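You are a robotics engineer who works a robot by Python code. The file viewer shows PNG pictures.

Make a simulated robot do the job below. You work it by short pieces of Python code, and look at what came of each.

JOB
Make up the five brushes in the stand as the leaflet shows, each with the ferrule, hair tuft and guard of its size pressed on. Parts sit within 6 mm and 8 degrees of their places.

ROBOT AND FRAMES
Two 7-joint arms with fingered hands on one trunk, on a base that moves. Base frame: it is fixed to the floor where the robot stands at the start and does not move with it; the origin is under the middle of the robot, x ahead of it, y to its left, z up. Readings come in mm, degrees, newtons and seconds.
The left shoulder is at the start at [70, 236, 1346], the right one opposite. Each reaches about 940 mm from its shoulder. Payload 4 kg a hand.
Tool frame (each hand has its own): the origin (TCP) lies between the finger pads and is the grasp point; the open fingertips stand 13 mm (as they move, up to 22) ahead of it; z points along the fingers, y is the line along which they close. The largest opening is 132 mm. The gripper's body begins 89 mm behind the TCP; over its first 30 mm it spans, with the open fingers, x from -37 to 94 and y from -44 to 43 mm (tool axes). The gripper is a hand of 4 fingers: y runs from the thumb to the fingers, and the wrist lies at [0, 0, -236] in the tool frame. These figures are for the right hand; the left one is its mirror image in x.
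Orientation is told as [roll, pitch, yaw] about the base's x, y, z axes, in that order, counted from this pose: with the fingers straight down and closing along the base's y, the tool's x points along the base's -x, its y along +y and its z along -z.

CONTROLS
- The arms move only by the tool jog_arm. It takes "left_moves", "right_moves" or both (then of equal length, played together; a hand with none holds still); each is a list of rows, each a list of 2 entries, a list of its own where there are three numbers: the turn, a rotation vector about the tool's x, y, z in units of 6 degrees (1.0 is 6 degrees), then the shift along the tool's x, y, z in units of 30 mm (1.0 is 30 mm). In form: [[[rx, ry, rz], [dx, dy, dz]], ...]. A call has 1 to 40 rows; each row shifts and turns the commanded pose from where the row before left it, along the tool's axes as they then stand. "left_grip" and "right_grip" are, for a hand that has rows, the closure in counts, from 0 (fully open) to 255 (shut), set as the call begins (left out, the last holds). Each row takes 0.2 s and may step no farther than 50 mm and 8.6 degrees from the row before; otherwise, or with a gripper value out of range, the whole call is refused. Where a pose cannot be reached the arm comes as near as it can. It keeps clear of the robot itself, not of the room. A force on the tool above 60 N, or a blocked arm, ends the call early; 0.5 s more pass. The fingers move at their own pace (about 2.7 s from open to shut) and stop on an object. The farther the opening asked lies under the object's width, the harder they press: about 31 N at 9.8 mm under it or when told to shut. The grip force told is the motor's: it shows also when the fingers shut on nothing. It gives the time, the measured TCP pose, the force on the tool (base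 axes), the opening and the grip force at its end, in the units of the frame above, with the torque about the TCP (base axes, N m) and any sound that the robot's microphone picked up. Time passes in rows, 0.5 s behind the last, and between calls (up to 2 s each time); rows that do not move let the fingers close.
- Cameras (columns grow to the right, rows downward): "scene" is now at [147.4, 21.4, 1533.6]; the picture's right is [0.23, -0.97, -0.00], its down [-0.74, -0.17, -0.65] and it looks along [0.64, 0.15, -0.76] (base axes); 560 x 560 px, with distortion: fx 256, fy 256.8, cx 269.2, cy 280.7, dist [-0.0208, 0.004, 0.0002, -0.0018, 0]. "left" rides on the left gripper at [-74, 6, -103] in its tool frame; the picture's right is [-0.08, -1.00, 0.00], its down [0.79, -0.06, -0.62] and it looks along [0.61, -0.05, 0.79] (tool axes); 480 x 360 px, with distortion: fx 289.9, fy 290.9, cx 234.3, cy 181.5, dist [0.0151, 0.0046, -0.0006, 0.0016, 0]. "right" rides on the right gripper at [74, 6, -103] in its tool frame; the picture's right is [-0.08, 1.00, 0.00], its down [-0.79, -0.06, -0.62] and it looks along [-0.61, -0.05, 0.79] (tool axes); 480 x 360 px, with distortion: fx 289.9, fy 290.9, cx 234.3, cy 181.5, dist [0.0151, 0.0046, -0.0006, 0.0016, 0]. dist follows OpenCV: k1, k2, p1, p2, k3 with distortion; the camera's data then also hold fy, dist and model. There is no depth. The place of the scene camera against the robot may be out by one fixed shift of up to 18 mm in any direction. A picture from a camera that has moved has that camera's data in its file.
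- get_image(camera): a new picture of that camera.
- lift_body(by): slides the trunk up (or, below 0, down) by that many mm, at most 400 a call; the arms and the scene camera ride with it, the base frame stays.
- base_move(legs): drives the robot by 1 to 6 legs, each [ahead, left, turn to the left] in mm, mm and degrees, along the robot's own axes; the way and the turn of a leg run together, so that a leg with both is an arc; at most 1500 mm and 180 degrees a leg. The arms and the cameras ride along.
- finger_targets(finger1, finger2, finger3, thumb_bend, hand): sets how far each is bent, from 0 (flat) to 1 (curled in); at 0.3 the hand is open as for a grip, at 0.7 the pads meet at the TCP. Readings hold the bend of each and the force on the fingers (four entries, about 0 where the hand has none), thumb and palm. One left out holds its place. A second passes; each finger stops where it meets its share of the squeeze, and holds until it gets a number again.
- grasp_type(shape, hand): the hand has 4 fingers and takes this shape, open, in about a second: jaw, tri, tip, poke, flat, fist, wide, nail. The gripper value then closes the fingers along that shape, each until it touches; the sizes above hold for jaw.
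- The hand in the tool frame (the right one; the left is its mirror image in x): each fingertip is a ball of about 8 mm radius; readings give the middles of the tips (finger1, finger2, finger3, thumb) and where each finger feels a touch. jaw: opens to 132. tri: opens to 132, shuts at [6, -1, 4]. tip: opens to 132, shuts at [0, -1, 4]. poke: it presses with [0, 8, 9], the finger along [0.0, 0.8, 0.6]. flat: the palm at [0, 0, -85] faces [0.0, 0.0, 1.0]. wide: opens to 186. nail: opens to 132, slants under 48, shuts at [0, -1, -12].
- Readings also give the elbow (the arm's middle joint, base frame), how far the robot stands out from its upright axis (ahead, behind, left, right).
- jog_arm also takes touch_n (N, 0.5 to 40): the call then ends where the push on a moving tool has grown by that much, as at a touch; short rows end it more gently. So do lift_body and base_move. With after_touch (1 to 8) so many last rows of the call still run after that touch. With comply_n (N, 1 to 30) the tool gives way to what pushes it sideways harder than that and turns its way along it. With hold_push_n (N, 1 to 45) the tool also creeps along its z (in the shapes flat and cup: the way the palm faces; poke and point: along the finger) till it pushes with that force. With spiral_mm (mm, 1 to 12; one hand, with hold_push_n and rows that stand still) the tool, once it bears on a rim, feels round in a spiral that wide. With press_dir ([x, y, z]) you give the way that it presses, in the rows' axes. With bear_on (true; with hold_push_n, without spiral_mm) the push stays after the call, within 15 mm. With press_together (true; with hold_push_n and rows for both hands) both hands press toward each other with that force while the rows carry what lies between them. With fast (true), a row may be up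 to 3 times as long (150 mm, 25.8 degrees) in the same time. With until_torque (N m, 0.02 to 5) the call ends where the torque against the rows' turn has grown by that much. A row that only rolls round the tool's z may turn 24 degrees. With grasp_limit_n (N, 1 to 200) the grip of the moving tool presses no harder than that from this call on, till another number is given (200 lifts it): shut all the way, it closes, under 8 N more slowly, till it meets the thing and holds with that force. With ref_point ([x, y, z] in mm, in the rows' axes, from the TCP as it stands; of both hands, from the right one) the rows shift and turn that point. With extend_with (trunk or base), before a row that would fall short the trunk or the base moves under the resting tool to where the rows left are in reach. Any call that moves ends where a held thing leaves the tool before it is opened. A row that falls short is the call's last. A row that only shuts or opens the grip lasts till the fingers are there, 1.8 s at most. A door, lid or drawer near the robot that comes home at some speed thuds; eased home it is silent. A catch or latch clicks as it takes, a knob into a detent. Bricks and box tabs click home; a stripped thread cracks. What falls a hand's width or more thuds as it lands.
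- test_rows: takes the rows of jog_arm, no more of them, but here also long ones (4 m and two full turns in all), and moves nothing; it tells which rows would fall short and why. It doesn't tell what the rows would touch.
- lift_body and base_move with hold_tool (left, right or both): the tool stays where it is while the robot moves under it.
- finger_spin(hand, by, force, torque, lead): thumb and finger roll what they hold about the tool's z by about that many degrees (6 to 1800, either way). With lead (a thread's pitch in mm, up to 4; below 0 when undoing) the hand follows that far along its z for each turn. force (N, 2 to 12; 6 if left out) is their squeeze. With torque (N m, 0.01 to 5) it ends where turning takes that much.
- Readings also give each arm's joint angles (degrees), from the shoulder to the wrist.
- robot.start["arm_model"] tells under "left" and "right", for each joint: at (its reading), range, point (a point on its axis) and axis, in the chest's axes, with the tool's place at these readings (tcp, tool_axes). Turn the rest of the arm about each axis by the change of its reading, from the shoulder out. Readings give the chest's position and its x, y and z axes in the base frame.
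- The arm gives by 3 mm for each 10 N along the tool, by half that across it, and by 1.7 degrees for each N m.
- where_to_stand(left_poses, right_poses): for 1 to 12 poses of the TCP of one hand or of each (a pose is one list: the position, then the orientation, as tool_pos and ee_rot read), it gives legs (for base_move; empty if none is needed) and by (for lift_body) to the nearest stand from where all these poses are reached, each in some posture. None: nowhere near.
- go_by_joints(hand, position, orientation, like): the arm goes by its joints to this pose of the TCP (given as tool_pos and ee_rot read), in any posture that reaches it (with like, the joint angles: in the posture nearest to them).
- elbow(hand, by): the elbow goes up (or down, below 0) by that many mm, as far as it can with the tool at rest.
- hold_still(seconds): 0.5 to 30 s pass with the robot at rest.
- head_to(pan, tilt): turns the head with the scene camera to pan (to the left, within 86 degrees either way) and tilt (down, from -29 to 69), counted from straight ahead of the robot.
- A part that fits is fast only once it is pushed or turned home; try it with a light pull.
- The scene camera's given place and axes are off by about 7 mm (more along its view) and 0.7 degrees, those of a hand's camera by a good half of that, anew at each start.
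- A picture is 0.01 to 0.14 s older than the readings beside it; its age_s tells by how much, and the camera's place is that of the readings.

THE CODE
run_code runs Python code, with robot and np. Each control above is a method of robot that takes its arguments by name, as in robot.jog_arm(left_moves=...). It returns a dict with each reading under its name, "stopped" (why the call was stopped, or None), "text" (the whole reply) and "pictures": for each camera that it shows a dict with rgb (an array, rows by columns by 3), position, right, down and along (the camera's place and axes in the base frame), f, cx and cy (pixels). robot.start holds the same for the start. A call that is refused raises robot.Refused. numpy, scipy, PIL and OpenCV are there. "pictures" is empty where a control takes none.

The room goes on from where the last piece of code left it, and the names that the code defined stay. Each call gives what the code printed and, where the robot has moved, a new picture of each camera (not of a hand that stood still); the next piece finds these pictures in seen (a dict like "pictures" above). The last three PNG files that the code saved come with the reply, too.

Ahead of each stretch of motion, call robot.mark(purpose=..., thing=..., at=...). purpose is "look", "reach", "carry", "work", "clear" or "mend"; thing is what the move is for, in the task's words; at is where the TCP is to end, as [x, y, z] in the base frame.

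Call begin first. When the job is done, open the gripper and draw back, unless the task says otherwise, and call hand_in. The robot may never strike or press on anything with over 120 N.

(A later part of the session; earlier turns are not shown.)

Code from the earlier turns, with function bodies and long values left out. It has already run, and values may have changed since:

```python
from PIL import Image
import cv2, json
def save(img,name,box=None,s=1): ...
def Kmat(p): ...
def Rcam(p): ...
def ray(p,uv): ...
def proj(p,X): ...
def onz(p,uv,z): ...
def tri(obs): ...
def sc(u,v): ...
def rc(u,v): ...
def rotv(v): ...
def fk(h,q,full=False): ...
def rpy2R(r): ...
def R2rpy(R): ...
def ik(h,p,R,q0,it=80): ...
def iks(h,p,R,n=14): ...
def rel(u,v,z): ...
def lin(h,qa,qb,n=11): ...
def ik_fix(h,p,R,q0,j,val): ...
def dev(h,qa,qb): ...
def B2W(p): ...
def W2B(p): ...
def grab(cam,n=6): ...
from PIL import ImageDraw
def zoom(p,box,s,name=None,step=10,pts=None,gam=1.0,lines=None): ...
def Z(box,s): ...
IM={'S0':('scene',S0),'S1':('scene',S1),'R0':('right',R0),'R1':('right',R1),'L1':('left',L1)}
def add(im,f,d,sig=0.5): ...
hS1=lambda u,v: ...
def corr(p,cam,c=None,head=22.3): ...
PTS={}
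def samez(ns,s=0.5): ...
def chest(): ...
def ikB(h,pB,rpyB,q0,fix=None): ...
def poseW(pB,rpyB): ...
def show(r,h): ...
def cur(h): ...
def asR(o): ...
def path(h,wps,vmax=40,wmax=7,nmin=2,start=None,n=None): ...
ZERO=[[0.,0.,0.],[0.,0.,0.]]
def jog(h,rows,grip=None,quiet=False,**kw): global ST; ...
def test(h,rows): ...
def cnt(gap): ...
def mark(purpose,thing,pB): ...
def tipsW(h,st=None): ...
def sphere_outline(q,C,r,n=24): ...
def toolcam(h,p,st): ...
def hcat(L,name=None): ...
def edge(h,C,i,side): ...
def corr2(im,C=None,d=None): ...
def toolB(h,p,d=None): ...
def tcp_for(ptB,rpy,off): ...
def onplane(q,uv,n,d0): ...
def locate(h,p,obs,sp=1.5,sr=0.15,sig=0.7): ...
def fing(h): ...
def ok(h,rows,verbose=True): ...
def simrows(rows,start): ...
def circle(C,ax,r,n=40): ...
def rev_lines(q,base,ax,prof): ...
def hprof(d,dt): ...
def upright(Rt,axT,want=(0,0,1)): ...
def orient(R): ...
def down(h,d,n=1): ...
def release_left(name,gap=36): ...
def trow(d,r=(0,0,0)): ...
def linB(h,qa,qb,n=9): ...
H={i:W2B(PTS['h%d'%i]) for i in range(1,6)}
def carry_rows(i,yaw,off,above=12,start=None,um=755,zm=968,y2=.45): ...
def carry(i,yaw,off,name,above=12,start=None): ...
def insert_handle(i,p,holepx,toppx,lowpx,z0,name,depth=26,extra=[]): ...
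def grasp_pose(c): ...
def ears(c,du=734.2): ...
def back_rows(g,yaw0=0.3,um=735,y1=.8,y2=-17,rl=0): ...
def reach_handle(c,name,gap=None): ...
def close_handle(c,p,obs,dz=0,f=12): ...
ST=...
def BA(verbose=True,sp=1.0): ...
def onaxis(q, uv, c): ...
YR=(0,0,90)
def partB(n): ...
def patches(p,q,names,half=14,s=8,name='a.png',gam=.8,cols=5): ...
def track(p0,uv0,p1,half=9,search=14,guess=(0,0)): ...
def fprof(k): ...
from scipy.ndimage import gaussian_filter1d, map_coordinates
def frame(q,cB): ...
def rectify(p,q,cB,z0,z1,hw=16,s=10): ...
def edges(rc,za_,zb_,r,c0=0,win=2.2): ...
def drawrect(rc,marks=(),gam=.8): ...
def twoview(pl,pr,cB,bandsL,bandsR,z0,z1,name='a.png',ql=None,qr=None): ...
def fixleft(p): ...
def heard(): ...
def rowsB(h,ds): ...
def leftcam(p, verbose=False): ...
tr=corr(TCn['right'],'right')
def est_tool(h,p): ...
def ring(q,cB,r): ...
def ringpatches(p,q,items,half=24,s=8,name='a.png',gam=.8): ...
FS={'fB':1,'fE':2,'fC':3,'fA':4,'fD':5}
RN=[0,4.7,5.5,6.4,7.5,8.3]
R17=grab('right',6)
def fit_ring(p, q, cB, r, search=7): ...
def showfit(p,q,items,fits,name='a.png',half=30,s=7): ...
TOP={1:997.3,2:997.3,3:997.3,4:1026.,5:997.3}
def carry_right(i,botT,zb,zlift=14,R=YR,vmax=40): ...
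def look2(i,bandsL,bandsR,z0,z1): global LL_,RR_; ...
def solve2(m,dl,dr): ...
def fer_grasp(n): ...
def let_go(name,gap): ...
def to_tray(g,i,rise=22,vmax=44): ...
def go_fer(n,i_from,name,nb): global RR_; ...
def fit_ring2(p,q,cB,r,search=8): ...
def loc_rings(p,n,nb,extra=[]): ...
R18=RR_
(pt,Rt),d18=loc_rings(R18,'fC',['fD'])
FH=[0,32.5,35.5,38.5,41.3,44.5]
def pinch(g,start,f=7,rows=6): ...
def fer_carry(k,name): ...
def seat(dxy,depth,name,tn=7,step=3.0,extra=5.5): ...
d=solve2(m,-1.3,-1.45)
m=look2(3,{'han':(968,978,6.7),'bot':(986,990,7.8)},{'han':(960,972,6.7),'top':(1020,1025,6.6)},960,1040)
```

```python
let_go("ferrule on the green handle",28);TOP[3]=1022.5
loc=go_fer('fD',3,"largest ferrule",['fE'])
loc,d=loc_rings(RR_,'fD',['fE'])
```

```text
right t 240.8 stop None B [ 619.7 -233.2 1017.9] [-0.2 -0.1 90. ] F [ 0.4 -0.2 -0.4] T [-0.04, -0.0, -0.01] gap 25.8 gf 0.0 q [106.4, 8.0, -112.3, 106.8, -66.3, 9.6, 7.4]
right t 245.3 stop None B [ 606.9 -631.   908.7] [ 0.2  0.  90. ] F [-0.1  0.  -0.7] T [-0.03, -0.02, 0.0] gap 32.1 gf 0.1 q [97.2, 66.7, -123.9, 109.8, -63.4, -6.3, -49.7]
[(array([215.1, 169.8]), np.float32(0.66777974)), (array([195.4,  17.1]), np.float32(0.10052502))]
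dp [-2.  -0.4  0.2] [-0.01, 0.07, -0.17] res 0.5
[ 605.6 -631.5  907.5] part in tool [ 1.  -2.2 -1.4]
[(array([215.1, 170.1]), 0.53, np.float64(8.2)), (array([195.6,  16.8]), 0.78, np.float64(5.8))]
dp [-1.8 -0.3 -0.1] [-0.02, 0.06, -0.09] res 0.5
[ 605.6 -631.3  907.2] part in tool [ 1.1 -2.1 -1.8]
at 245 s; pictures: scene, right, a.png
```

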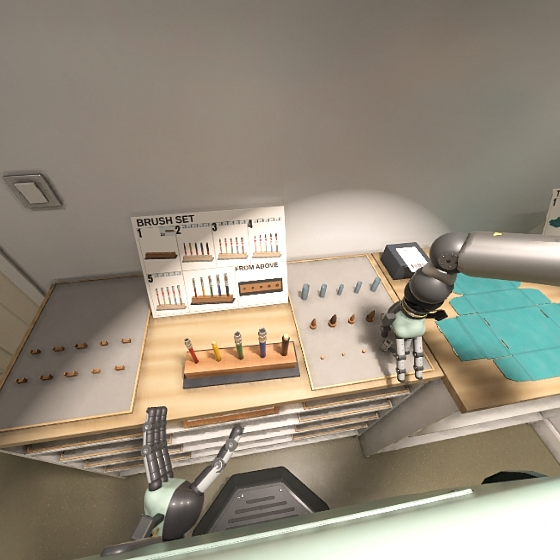

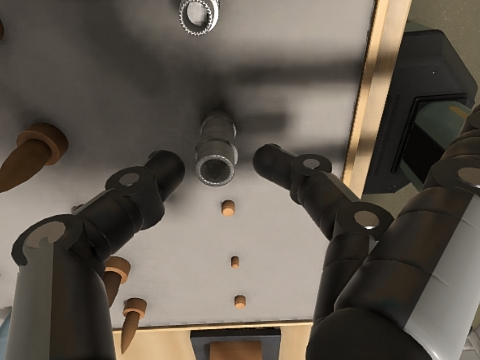

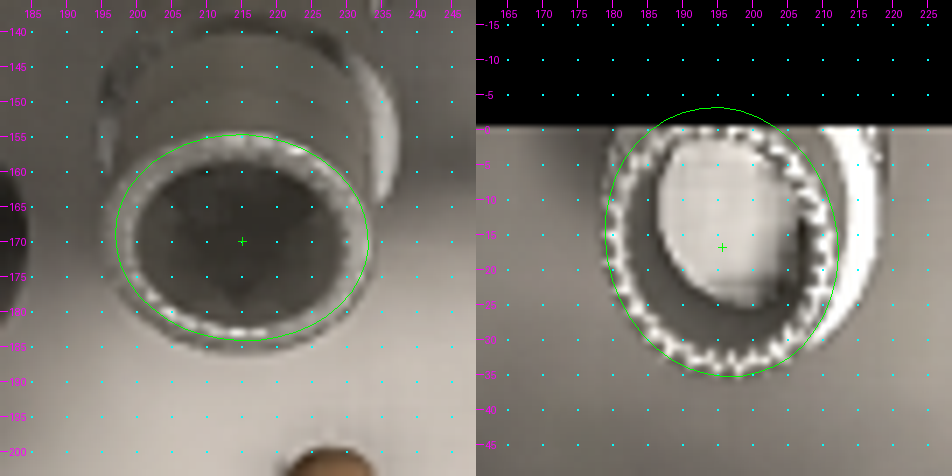

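```python
R_fD=RR_
if pinch(fer_grasp('fD'),loc): m=fer_carry(5,"largest ferrule to the black handle")
```

```text
right t 248.8 stop None B [ 608.7 -633.9  910. ] [ 0.2  0.  90. ] F [0.  0.5 0.1] T [0.04, 0.01, 0.0] gap 15.0 gf 6.9 q [97.3, 66.6, -123.8, 109.4, -63.5, -6.0, -49.8]
ff [0.0, 6.0, 0.1, 0.0, 5.8, 0.0] tips [[23.5, 82.3, 1.8], [-0.1, 13.7, 4.6], [-22.2, 83.2, 2.3], [0.0, -16.5, 2.3]] touch [None, [-1.2, 8.7, 4.9], None, [-0.8, -10.5, 3.6]] bend [0.21, 0.67, 0.21, 0.65]
dx -1.0
right t 252.3 stop None B [ 616.3 -343.8 1044.6] [-0.4 -0.2 90. ] F [ 0.3  0.5 -0.6] T [0.04, -0.03, 0.01] gap 15.0 gf 6.9 q [109.5, 27.2, -111.7, 119.7, -70.5, 8.6, 0.4]
ff [0.0, 5.7, 0.0, 0.0, 5.8, 0.1] tips [[23.3, 79.7, 3.0], [-0.9, 13.2, 4.5], [-23.1, 78.7, 3.8], [0.0, -16.5, 2.3]] touch [None, [-0.7, 8.5, 5.3], None, [-1.4, -9.8, 3.1]] bend [0.25, 0.67, 0.25, 0.65]
L han c 1.45 r 7.84 | L ten c 1.48 r 5.82 | L bot c 0.45 r 9.94 | L mid c 0.65 r 8.46 | [-0.65, -0.76, 0.0]
R han c -0.86 r 8.54 | R bot c -2.03 r 9.56 | R top c -1.53 r 7.37 | [0.98, -0.22, 0.0]
at 252 s; pictures: scene, right, b.png, a.png
```

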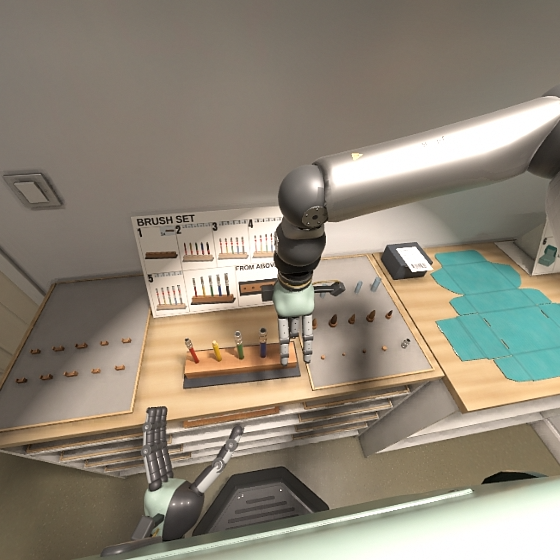

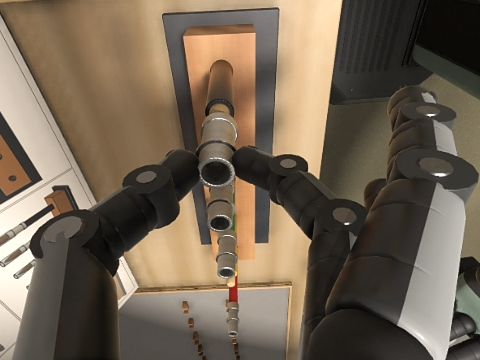

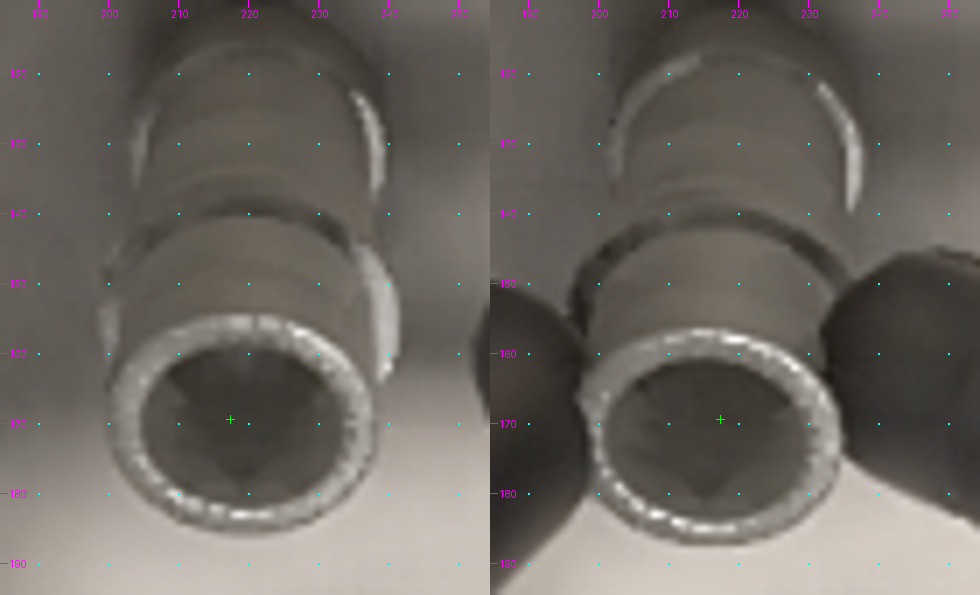

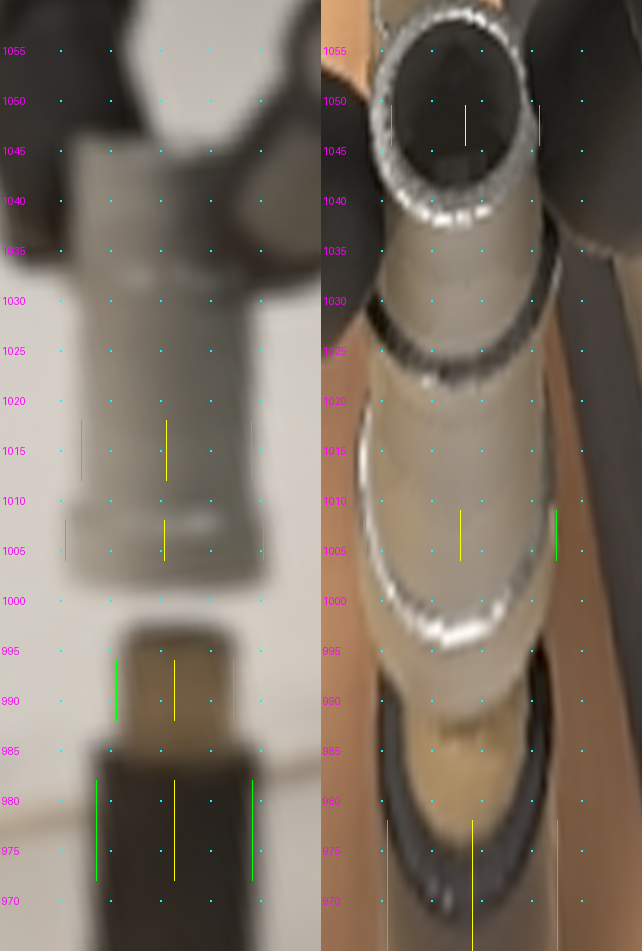

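```python
dxy=solve2(m,0.95,0.9);print(dxy)
sn=seat(dxy,16.5,"largest ferrule on the black handle");print(sn)
m=look2(5,{'han':(972,980,8.5),'mid':(994,1000,8.5)},{'han':(965,978,8.5)},965,1050)
```

```text
[ 0.5 -1.7]
right t 255.7 stop stopped in row 12 (right hand): the force on the tool changed by as much as was asked; the commanded pose now lies on the row's line, as far along as the tool got B [ 615.  -345.6 1027. ] [-0.3 -0.2 90. ] F [-0.1  1.2  2.9] T [-0.01, 0.0, -0.02] gap 14.2 gf 7.1 q [107.4, 27.0, -112.8, 118.7, -69.7, 6.3, -0.5]
ff [0.0, 6.3, 0.0, 0.0, 6.4, 0.0] tips [[23.3, 78.7, 3.3], [-0.9, 13.2, 4.5], [-23.1, 78.7, 3.8], [0.0, -16.5, 2.3]] touch [None, [-1.3, 8.1, 5.0], None, [-1.1, -10.2, 2.4]] bend [0.26, 0.67, 0.25, 0.65]
['heard: snap']
True
L han c 0.40 r 7.80 | L mid c 0.35 r 8.56 | [-0.65, -0.76, 0.0]
R han c 1.45 r 9.15 | [0.98, -0.17, 0.0]
at 256 s; pictures: scene, right, a.png
```

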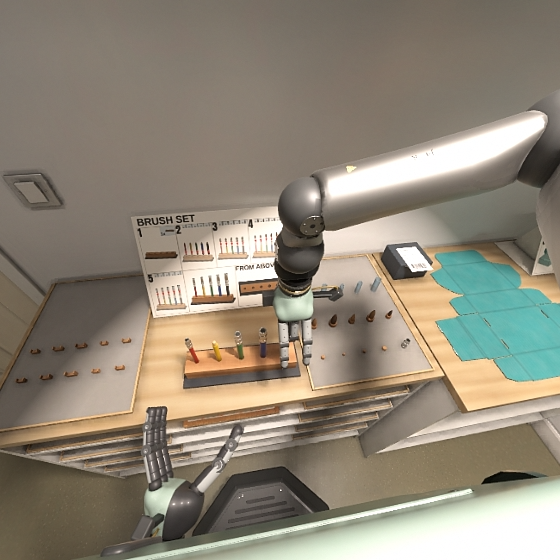

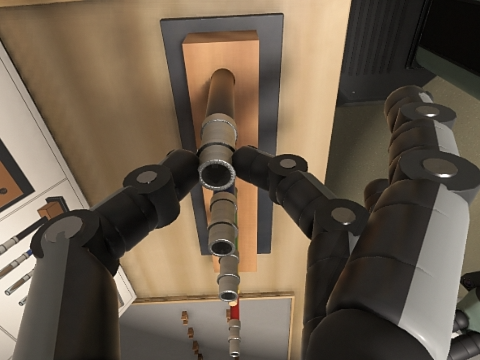

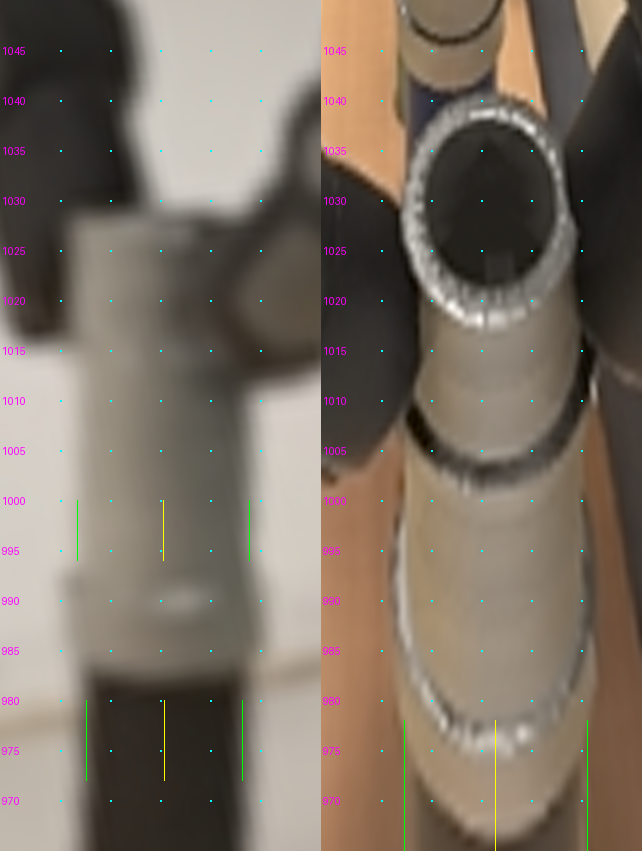

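```python
let_go("ferrule on the black handle",31);TOP[5]=1028.5
dD=d.copy()
loc=go_fer('fE',5,"last ferrule",[])
q=corr(RR_,'right')
def qd(p,d,h='right'):
    q=corr(p,h);q=dict(q);q['position']=q['position']+d[:3];q['right'],q['down'],q['along']=(rotv(np.radians(d[3:]))@Rcam(q)).T;return q
patches(RR_,q,['tE','tD','tC','tB',B2W(np.r_[partB('fD')[:2],875]),B2W(np.r_[partB('fC')[:2],875])],name='b.png',half=16,s=8,cols=3)
patches(R_fD,qd(R_fD,dD),['tD','tC','tB','tA',B2W(np.r_[partB('fC')[:2],875]),B2W(np.r_[partB('fB')[:2],875])],name='c.png',half=16,s=8,cols=3)
```

```text
right t 257.8 stop None B [ 614.9 -345.9 1027.3] [-0.4 -0.2 89.9] F [-0.3 -0.1 -0.2] T [0.0, -0.04, -0.02] gap 30.8 gf 0.0 q [107.4, 27.0, -112.7, 118.8, -69.7, 6.3, -0.5]
right t 262.0 stop None B [ 607.9 -691.3  899.9] [ 0.2  0.1 90. ] F [ 0.4 -0.2  0.4] T [0.01, -0.01, 0.0] gap 25.2 gf 0.1 q [96.7, 71.5, -123.4, 103.0, -63.4, -4.0, -60.4]
[(array([219.9, 170.6]), np.float32(0.041276764))]
dp [-0.7  0.1  0. ] [-0.0, 0.01, 0.01] res 0.0
[ 607.6 -691.3  898. ] part in tool [ 0.9  0.3 -2.2]
tE 6.3 193.6; tD 53.2 289.9; tC 98.1 327.4; 3 231.8 222.7; 4 238.6 277.1; 
tC 62.8 263.5; tB 94.3 331.9; tA 125.0 356.4; 3 228.0 212.7; 4 235.0 266.6;
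at 262 s; pictures: scene, right, a.png, b.png, c.png
```

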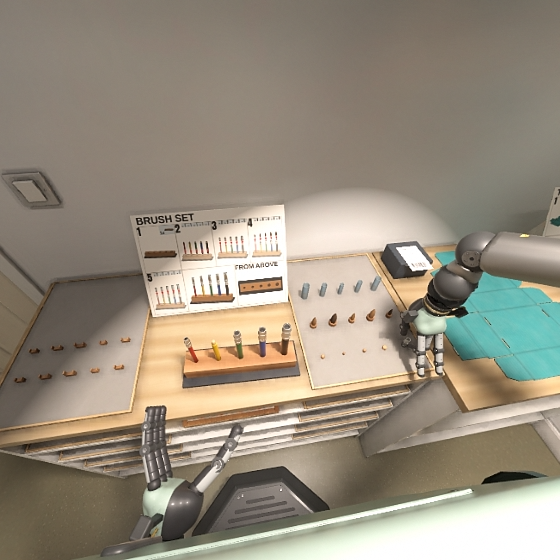

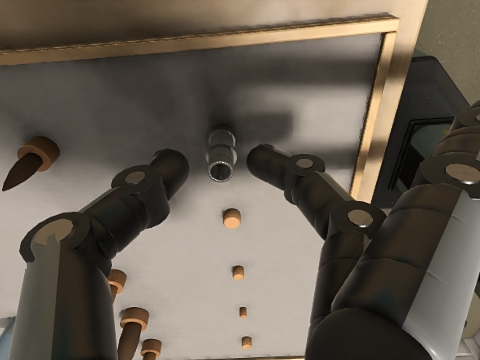

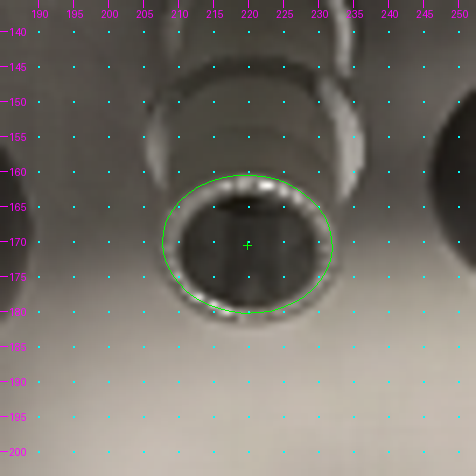

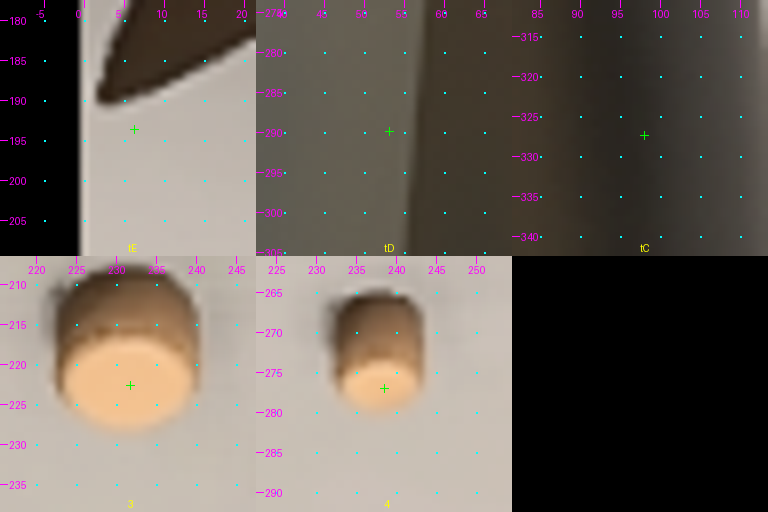

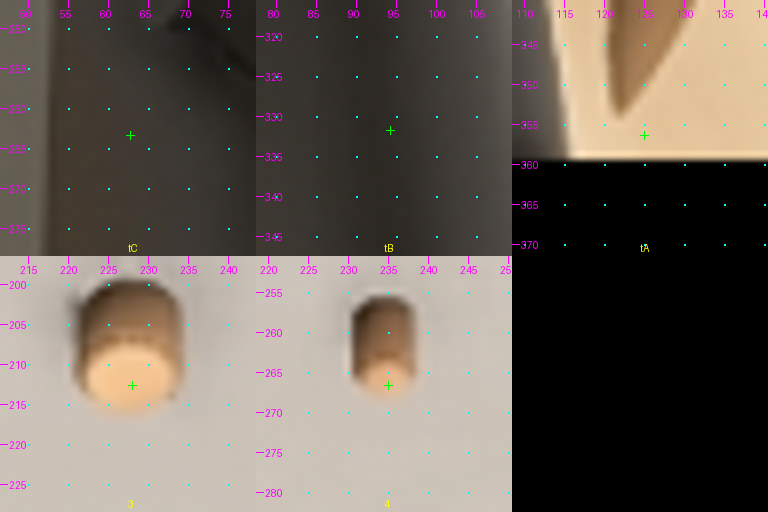

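```python
R_fE=RR_
pg=lambda n:B2W(np.r_[partB(n)[:2],874.3])
loc,dE=locate('right',RR_,[('fE',(220.0,171.0)),(pg('fD'),(231.5,222.4)),(pg('fC'),(237.9,276.5))],sp=1.3,sig=.5)
print(loc[0],loc[1].T@(partB('fE')-loc[0]))
if pinch(fer_grasp('fE'),loc): m=fer_carry(2,"last ferrule to the yellow handle")
```

```text
dp [-0.6  0.1 -0.3] [-0.01, -0.01, -0.03] res 0.5
[ 607.8 -691.3  897.7] [ 0.9  0.5 -2.5]
right t 265.1 stop None B [ 607.7 -691.1  902.1] [ 0.2  0.1 90. ] F [ 0.6 -0.6  0.2] T [-0.0, -0.01, -0.04] gap 7.6 gf 3.0 q [96.9, 71.7, -123.3, 103.4, -63.7, -4.1, -60.2]
ff [0.1, 3.5, 0.0, 0.1, 3.7, 0.0] tips [[22.8, 93.3, -4.9], [-0.4, 11.5, 4.1], [-23.0, 92.4, -2.4], [-0.3, -13.1, 4.2]] touch [None, [1.9, 6.2, 5.2], None, [1.5, -4.6, 4.3]] bend [0.11, 0.67, 0.11, 0.68]
dx 1.7
right t 270.2 stop None B [ 622.  -179.5 1035.8] [-0.1 -0.1 90.5] F [ 0.   0.1 -0.2] T [0.0, 0.01, 0.01] gap 6.7 gf 3.0 q [106.1, 0.5, -108.2, 99.0, -69.6, 12.9, 7.4]
ff [0.0, 3.2, 0.1, 0.0, 3.4, 0.1] tips [[23.1, 90.0, -3.3], [-0.4, 11.5, 4.1], [-23.0, 90.0, -1.9], [-0.3, -13.1, 4.2]] touch [None, [1.9, 6.3, 5.4], None, [1.1, -5.3, 3.2]] bend [0.14, 0.67, 0.15, 0.68]
L han c 0.87 r 5.89 | L ten c 0.64 r 3.86 | L bot c 0.09 r 4.70 | L mid c -0.02 r 3.64 | [-0.26, -0.97, 0.0]
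R han c -1.91 r 5.71 | R bot c 1.82 r 7.44 | R top c 0.36 r 4.60 | [0.98, -0.21, 0.0]
at 270 s; pictures: scene, right, b.png, a.png
```

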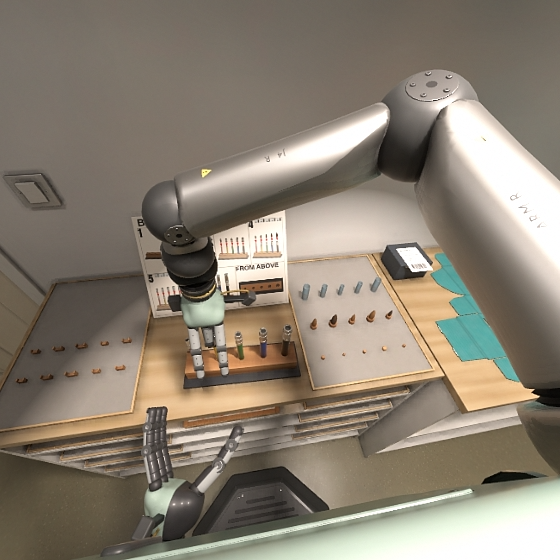

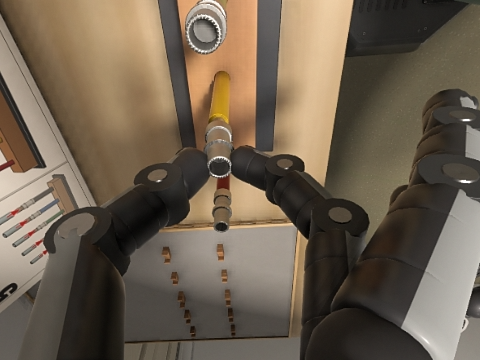

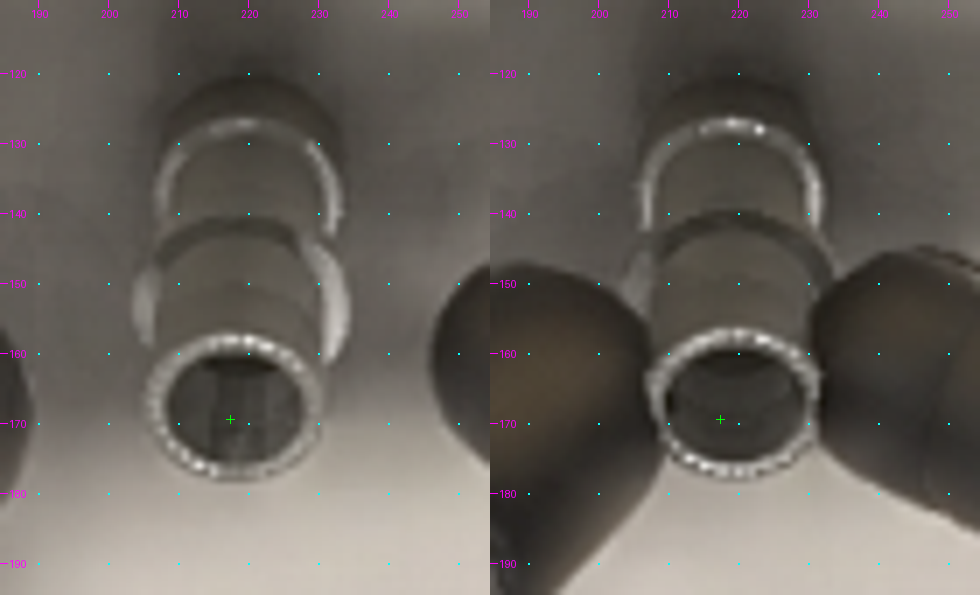

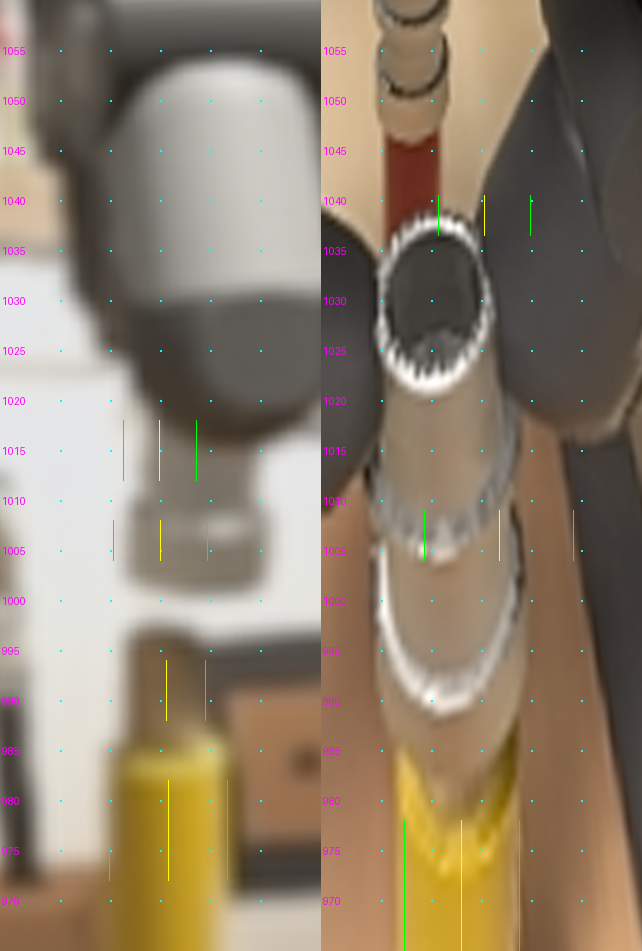

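```python
dxy=solve2(m,-3.2,0.6);print(dxy)
sn=seat(dxy,16.3,"last ferrule on the yellow handle");print(sn)
m=look2(2,{'han':(972,980,5.9),'mid':(994,1000,5.9)},{'han':(965,978,5.9)},965,1050)
```

```text
[1.3 3. ]
right t 273.1 stop None B [ 624.2 -176.3 1017. ] [-0.1 -0.1 90.5] F [0.4 0.5 3.9] T [0.01, -0.0, 0.0] gap 8.6 gf 7.2 q [104.1, -0.5, -109.6, 97.4, -68.6, 11.3, 6.8]
ff [0.1, 6.9, 0.0, 0.0, 7.1, 0.1] tips [[22.8, 82.8, 0.8], [-0.6, 11.1, 4.0], [-22.9, 83.8, 1.2], [0.3, -13.2, 3.2]] touch [None, [1.5, 6.1, 4.1], None, [1.2, -6.1, 2.9]] bend [0.21, 0.69, 0.2, 0.68]
['heard: snap']
True
L han c 1.45 r 5.58 | L mid c 1.93 r 6.41 | [-0.26, -0.97, 0.0]
R han c -1.34 r 5.91 | [0.98, -0.18, 0.0]
at 273 s; pictures: scene, right, a.png
```

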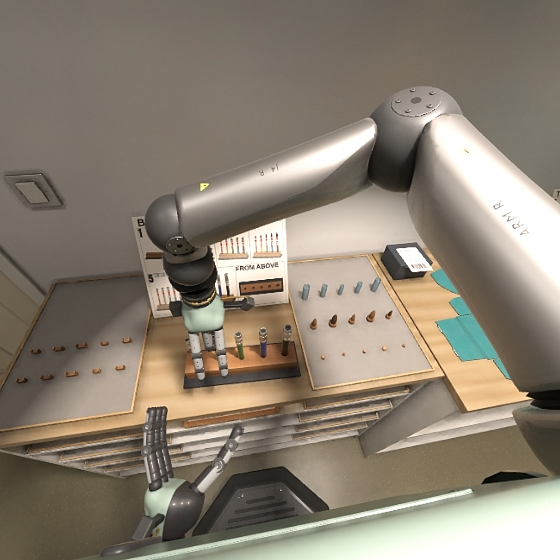

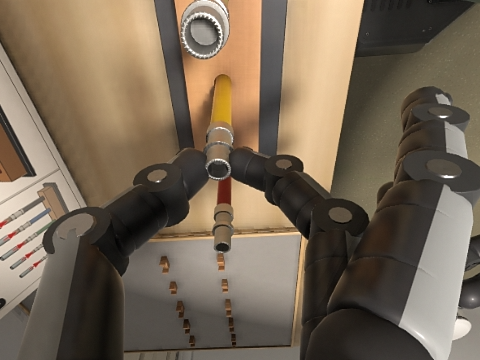

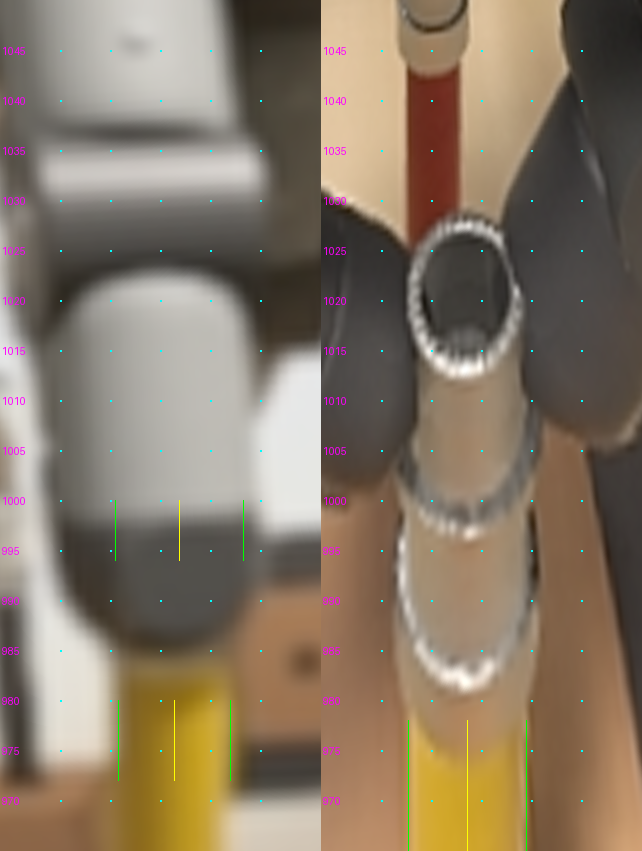

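```python
print([k for k in IM], [ (k,IM[k][0]) for k in IM])
hcat([zoom(R_fE,(0,125,70,200),7,gam=.6),zoom(R_fD,(0,115,80,200),7,gam=.6)],'a.png')
S_=grab('scene',8)
hcat([zoom(S_,(295,270,405,340),9,gam=.9)],'b.png')
for n in 'ABCDE': print(n,partB('t'+n),partB('g'+n),[ (k,W2B(v).round(1).tolist()) for k,v in PTS.items() if k.endswith(n) and k[0] not in 'tgf'])
```

```text
['S0', 'S1', 'R0', 'R1', 'L1', 'L2', 'L3', 'L4', 'L7', 'L5', 'L6', 'L8', 'S2', 'L11', 'R2', 'L12', 'L14', 'L19', 'R4', 'L39', 'L37', 'L32', 'L28', 'R5'] [('S0', 'scene'), ('S1', 'scene'), ('R0', 'right'), ('R1', 'right'), ('L1', 'left'), ('L2', 'left'), ('L3', 'left'), ('L4', 'left'), ('L7', 'left'), ('L5', 'left'), ('L6', 'left'), ('L8', 'left'), ('S2', 'scene'), ('L11', 'left'), ('R2', 'right'), ('L12', 'left'), ('L14', 'left'), ('L19', 'left'), ('R4', 'right'), ('L39', 'left'), ('L37', 'left'), ('L32', 'left'), ('L28', 'left'), ('R5', 'right')]
A [ 705.5 -451.3  913.1] [ 817.  -451.8  926.6] []
B [ 706.1 -510.8  920.3] [ 817.1 -511.9  918.2] []
C [ 706.9 -571.3  908. ] [ 817.5 -572.1  910.2] []
D [ 706.8 -631.   915.9] [ 817.2 -632.   914.6] []
E [ 706.8 -690.3  903.8] [ 817.  -691.5  922.6] []
at 273 s; pictures: a.png, b.png
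```

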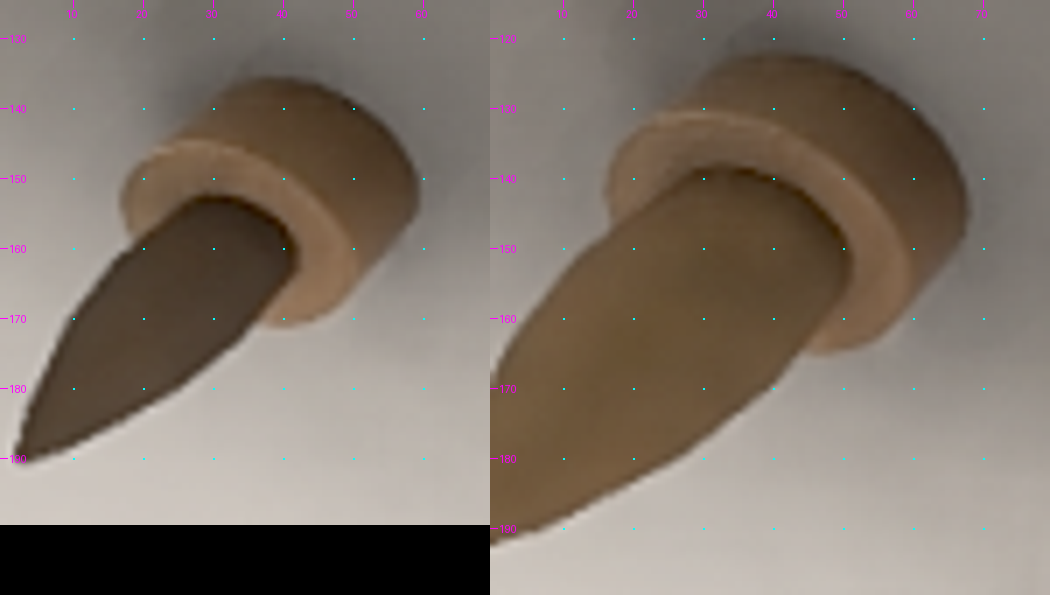

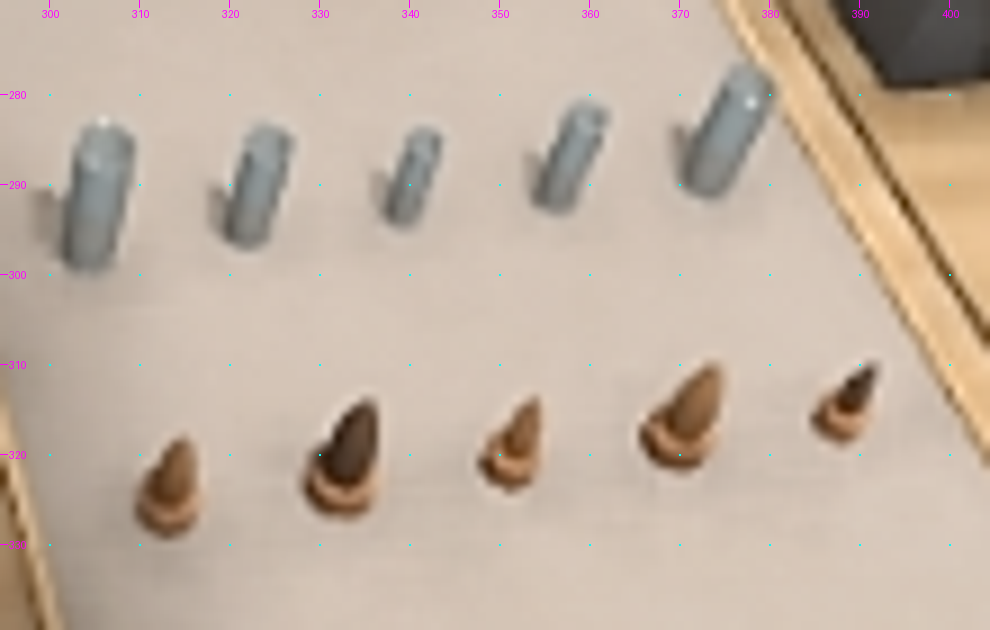

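```python
qE=qd(R_fE,dE);qD=qd(R_fD,dD)
def silh(q,cB,prof):
    # outline (two side lines) of a surface of revolution
    pts=np.vstack([ring(q,np.r_[cB[:2],z],max(r,.01)) for z,r in prof]).astype(np.float32)
    h=cv2.convexHull(pts)[:,0];return np.vstack([h,h[:1]])
for nm,q,cc in(('E',qE,(33.7,157.8)),('D',qD,(38.0,147.6))):
    for z in (875,877): print(nm,z,W2B(onz(q,cc,z)))
cE=W2B(onz(qE,(33.7,157.8),876));cD=W2B(onz(qD,(38.0,147.6),876))
print(proj(qE,B2W(np.r_[cE[:2],903.8])),proj(qE,B2W(np.r_[cE[:2],905])))
hcat([zoom(R_fE,(0,125,70,200),8,gam=.6,lines=[ring(qE,cE,8),ring(qE,cE-[0,0,11.5],8),silh(qE,cE,[(876,4),(886,4),(895,2.8),(904.5,0.2)])]),zoom(R_fD,(0,115,80,200),7,gam=.6,lines=[ring(qD,cD,11),ring(qD,cD-[0,0,11.5],11),silh(qD,cD,[(876,7),(890,7),(903,5),(916.5,0.2)])])],'a.png')
```

```text
E 875 [ 708.7 -691.3  875. ]
E 877 [ 707.  -692.5  877. ]
D 875 [ 708.9 -632.   875. ]
D 877 [ 707.2 -633.1  877. ]
[[  0.5 191.5]] [[ -1.2 193.2]]
at 273 s; pictures: a.png
```

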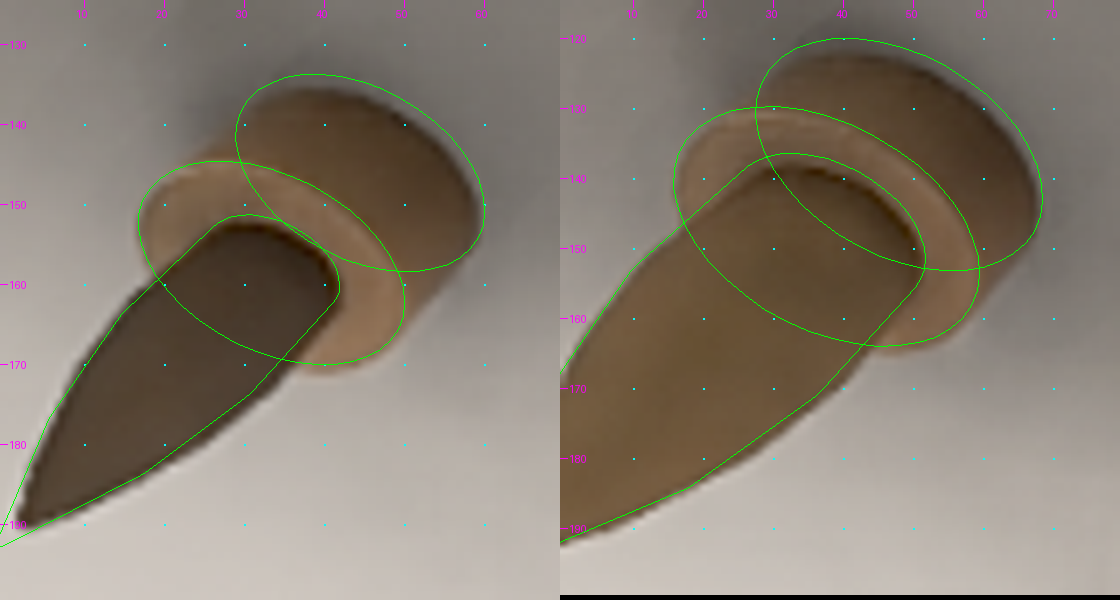

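```python
TS={'tA':3,'tB':5,'tC':2,'tD':4,'tE':1}
CUP={'t'+n:np.array([708.5,-452.0-60*k,874.5]) for k,n in enumerate('ABCDE')}
def tprof(k,z0=874.5):
    L=28.8+4.15*(k-1);r=3.2+k*1.0
    return [(z0,r-0.45),(z0+0.36*L,r),(z0+0.68*L,0.72*r),(z0+L,0.25)]
def dense(h,step=1.5):
    P_=[];N_=[]
    for a,b in zip(h[:-1],h[1:]):
        l=np.linalg.norm(b-a)
        if l<1e-6: continue
        n=max(1,int(l/step));t=(b-a)/l
        for i in range(n): P_.append(a+(b-a)*(i+.5)/n);N_.append([t[1],-t[0],l/n])
    return np.array(P_),np.array(N_)
def outside(P_,h,m=1.0): return np.array([cv2.pointPolygonTest(h[:-1].astype(np.float32),(float(x),float(y)),True)<-m for x,y in P_])
def gradim(p):
    I=np.sqrt(p['rgb'].astype(np.float32));I=cv2.GaussianBlur(I,(0,0),0.8)
    return cv2.Sobel(I,cv2.CV_32F,1,0,ksize=3)/8,cv2.Sobel(I,cv2.CV_32F,0,1,ksize=3)/8
def fit_out(G,P_,N_,search=7,sat=0.35):
    def sc_(d):
        x=P_[:,0]+d[0];y=P_[:,1]+d[1];m=(x>1)&(x<478)&(y>1)&(y<358)
        if m.sum()<8: return 0
        S=lambda g:cv2.remap(g,x[m].astype(np.float32)[None],y[m].astype(np.float32)[None],cv2.INTER_LINEAR)[0]
        gx,gy=S(G[0]),S(G[1]);gn=np.linalg.norm(gx*N_[m,0:1]+gy*N_[m,1:2],axis=1);gt=np.linalg.norm(-gx*N_[m,1:2]+gy*N_[m,0:1],axis=1)
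        e=np.clip(gn-gt,0,None);return float((np.log1p(e/sat)*N_[m,2]).sum()/N_[m,2].sum())
    best=(0,np.zeros(2))
    for st,rg in((1,search),(0.2,1)):
        c=best[1];best=max(((sc_(c+[x,y]),c+[x,y]) for x in np.arange(-rg,rg+.01,st) for y in np.arange(-rg,rg+.01,st)),key=lambda t:t[0])
    return best[1],best[0]
def cup_out(q,n,full):
    c=CUP[n];k=TS[n];rc=7.0+k
    hc=silh(q,c,[(c[2],rc),(864.5,rc)]);rg=ring(q,c,rc)
    P1,N1=dense(hc);P2,N2=dense(rg);m=np.array([cv2.pointPolygonTest(hc[:-1].astype(np.float32),(float(x),float(y)),True)>1.5 for x,y in P2])
    P_=np.vstack([P1,P2[m]]);N_=np.vstack([N1,N2[m]])
    if full:
        m=outside(P_,silh(q,c,tprof(k)),2.0);P_,N_=P_[m],N_[m]
    return P_,N_
def show_out(p,items,name='a.png',s=6,half=38,gam=.65,cols=3):
    ims=[]
    for nm,sets in items:
        A=np.vstack(sets);u,v=(A.min(0)+A.max(0))/2;v=np.clip(v,half-8,368-half);u=np.clip(u,half-8,488-half)
        b=(int(u)-half,int(v)-half,int(u)+half,int(v)+half);im=zoom(p,b,s,gam=gam);dr=ImageDraw.Draw(im)
        for S_,col in zip(sets,[(0,255,0),(255,255,0),(255,0,0)]):
            for x,y in S_[::2]: X,Y=(x-b[0]+.5)*s,(y-b[1]+.5)*s;dr.rectangle([X-.5,Y-.5,X+.5,Y+.5],fill=col)
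        dr.text((im.width//2,im.height-14),nm,fill=(255,255,0));ims.append(im)
    rows=[hcat(ims[i:i+cols]) for i in range(0,len(ims),cols)]
    o=Image.new('RGB',(max(r.width for r in rows),sum(r.height for r in rows)));y=0
    for r_ in rows:o.paste(r_,(0,y));y+=r_.height
    o.save(name)
def fit_tufts(p,q,names,full,name='a.png',search=7):
    G=gradim(p);items=[];res={}
    for n in names:
        P_,N_=cup_out(q,n,n in full);d,sc_=fit_out(G,P_,N_,search);sets=[P_+d];res[n]={'cup':(B2W(CUP[n]),proj(q,B2W(CUP[n]))[0]+d)};print(n,'cup',d.round(1).tolist(),round(sc_,2),end=' ')
        if n in full:
            pr=tprof(TS[n]);P2,N2=dense(silh(q,CUP[n],pr));d2,s2=fit_out(G,P2,N2,search);sets.append(P2+d2);X=B2W(np.r_[CUP[n][:2],pr[1][0]])
            res[n]['tuft']=(X,proj(q,X)[0]+d2);print('tuft',d2.round(1).tolist(),round(s2,2),end='')
        print();items.append((n,sets))
    show_out(p,items,name);return res
r1=fit_tufts(R_fE,qE,['tE','tB','tA'],TS,'a.png');r2=fit_tufts(R_fD,qD,['tD','tB','tA'],TS,'b.png')
```

```text
tE cup [0.4, 1.8] 1.37 tuft [0.2, 2.0] 2.11
tB cup [0.2, 2.6] 1.86 tuft [-0.2, 3.8] 2.24
tA cup [-0.0, 2.8] 1.91 tuft [-0.4, 3.4] 2.06
tD cup [-0.4, 0.8] 1.25 tuft [-0.8, 1.2] 1.79
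tB cup [-0.0, 2.0] 1.41 tuft [-0.6, 2.6] 0.98
tA cup [-0.4, 2.2] 1.88 tuft [-0.6, 2.4] 1.79
at 273 s; pictures: a.png, b.png
```

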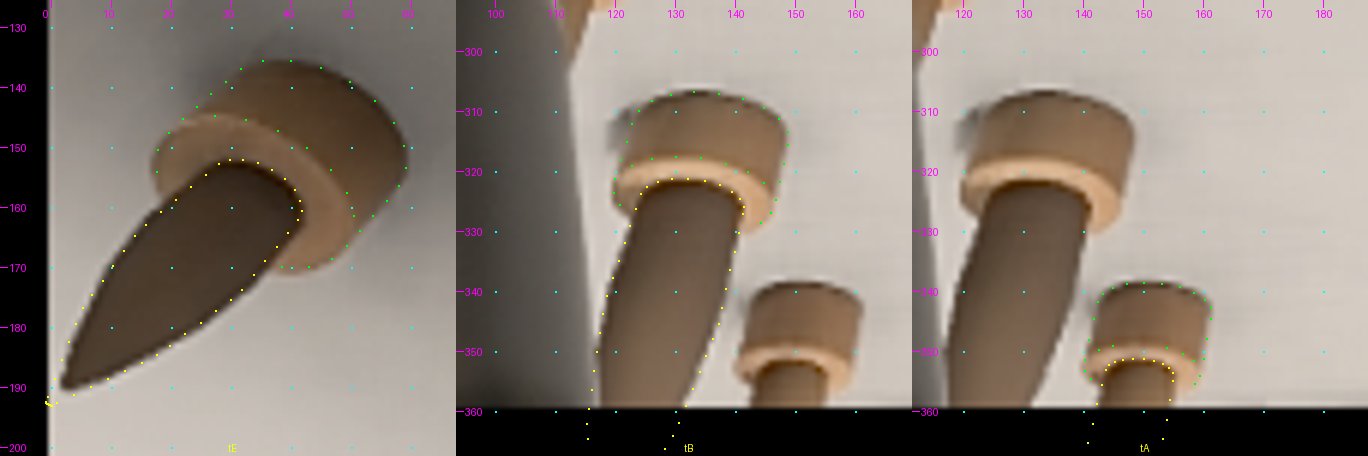

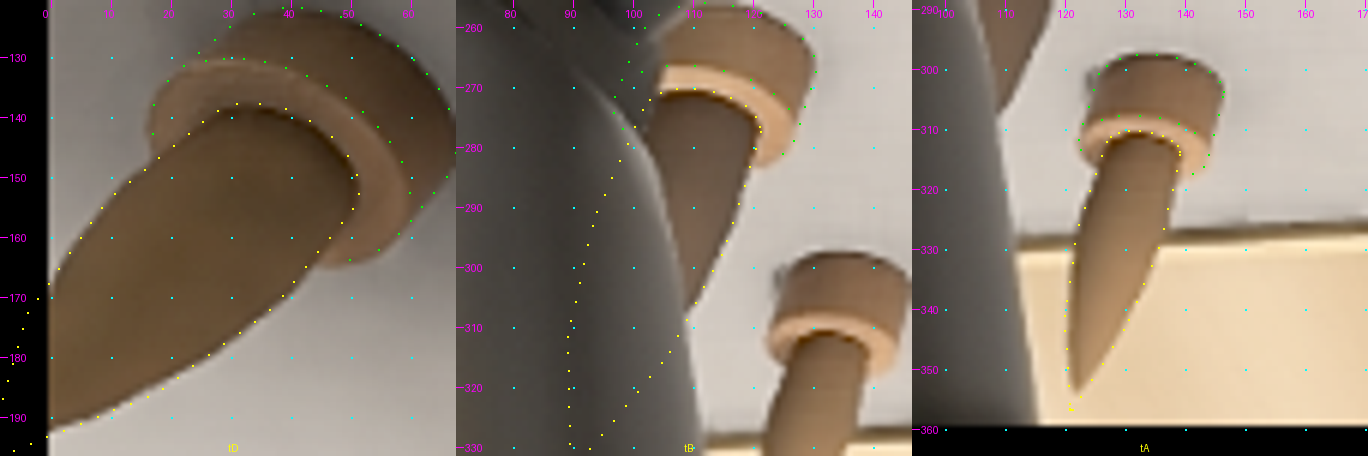

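```python
for k,n in enumerate('ABCDE'): CUP['t'+n]=np.array([708.5,-451.8-60*k,875.5])
TL=lambda k:27.0+4.15*(k-1)
TR=lambda k:3.3+0.92*k
def tprof(k,z0=875.5):
    L=TL(k);r=TR(k)
    return [(z0,r-0.45),(z0+0.36*L,r),(z0+0.68*L,0.74*r),(z0+L,0.25)]
def cup_out(q,n,full):
    c=CUP[n];k=TS[n];rc=7.1+0.9*k
    hc=silh(q,c,[(c[2],rc),(c[2]-10,rc)]);rg=ring(q,c,rc)
    P1,N1=dense(hc);P2,N2=dense(rg);m=np.array([cv2.pointPolygonTest(hc[:-1].astype(np.float32),(float(x),float(y)),True)>1.5 for x,y in P2])
    P_=np.vstack([P1,P2[m]]);N_=np.vstack([N1,N2[m]])
    if full:
        m=outside(P_,silh(q,c,tprof(k)),2.0);P_,N_=P_[m],N_[m]
    return P_,N_
GZ={1:893.5,2:893.5,3:893.7,4:894.3,5:895.3}
def tuft_grasp(n): return tcp_for(np.r_[CUP[n][:2],GZ[TS[n]]],YR,(0.3,-0.9,0))
def to_tray2(g,i,above=42,vmax=44):
    p,R=cur('right');d=g-p
    zt=max([p[2]+20]+[TOP[j]+26 for j in H if j>=i])
    s=np.clip((-392-p[1])/d[1],0.15,0.8)
    w=[(np.r_[p[:2],max(TOP[i]+17,p[2]+12)],R,1.6)]
    if i<4: w+=[(np.r_[p[0]+0.1*d[0],p[1]-45,zt],YR)]
    w+=[(np.r_[p[0]+d[0]*min(s,.55),p[1]+d[1]*s,zt],YR),(np.r_[(p+d*(s+(1-s)*0.88))[:2],g[2]+max(above+30,0.5*(zt-g[2]))],YR),(g+[0,0,above],YR,1.0),(g,YR,2.4)]
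    return path('right',w,vmax=vmax)
FULL=set(TS)
def go_tuft(n,i_from,name):
    global RR_
    g=tuft_grasp(n);rows=to_tray2(g,i_from)
    if not ok('right',rows): return None
    mark("reach",name,g);jog('right',rows,grip=cnt(2*TR(TS[n])+16))
    RR_=grab('right',6);return loc_tuft(n)
def loc_tuft(n,use=None):
    q=corr(RR_,'right');names=list(TS);k=names.index(n);nb=[n]+names[k+1:k+2]+names[max(0,k-2):k][::-1]
    if use: nb=use
    res=fit_tufts(RR_,q,nb,FULL,search=6)
    obs=[v for m_ in res for kk,v in res[m_].items() if kk=='cup' or m_!=n]
    (pt,Rt),d=locate('right',RR_,obs,sp=1.3,sig=.6)
    X,uv=res[n]['tuft'];t=W2B(onz(qd(RR_,d),uv,X[2]));print('tool',pt,'cup in tool',Rt.T@(CUP[n]-pt),'lean',(t-W2B(X)).round(1))
    return (pt,Rt),t-W2B(X)
let_go("ferrule on the yellow handle",27);TOP[2]=1019.5
loc,ln=go_tuft('tA',2,"middle-sized hair tuft")
```

```text
right t 275.5 stop None B [ 623.8 -176.4 1017.7] [-0.1 -0.1 90.5] F [0.4 0.8 0.8] T [0.01, -0.0, 0.02] gap 26.4 gf 0.2 q [104.0, -0.5, -109.6, 97.5, -68.6, 11.2, 6.8]
right t 279.7 stop None B [ 705.5 -451.4  892.6] [-0.2 -0.1 89.6] F [ 0.2 -0.7  0. ] T [-0.03, -0.05, 0.0] gap 27.4 gf 0.1 q [95.2, 32.2, -124.9, 94.6, -57.5, 1.7, -28.4]
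tA cup [1.0, -0.8] 0.75 tuft [1.4, -0.6] 1.0
tB cup [-7.0, 1.0] 1.36 tuft [2.8, -2.8] 1.54
dp [-0.1  0.4  0.5] [-0.12, 0.18, -0.2] res 5.7
tool [ 706.1 -452.2  892.1] cup in tool [-0.4 -2.3 16.6] lean [-0.9  0.3  0. ]
at 280 s; pictures: scene, right, a.png
```

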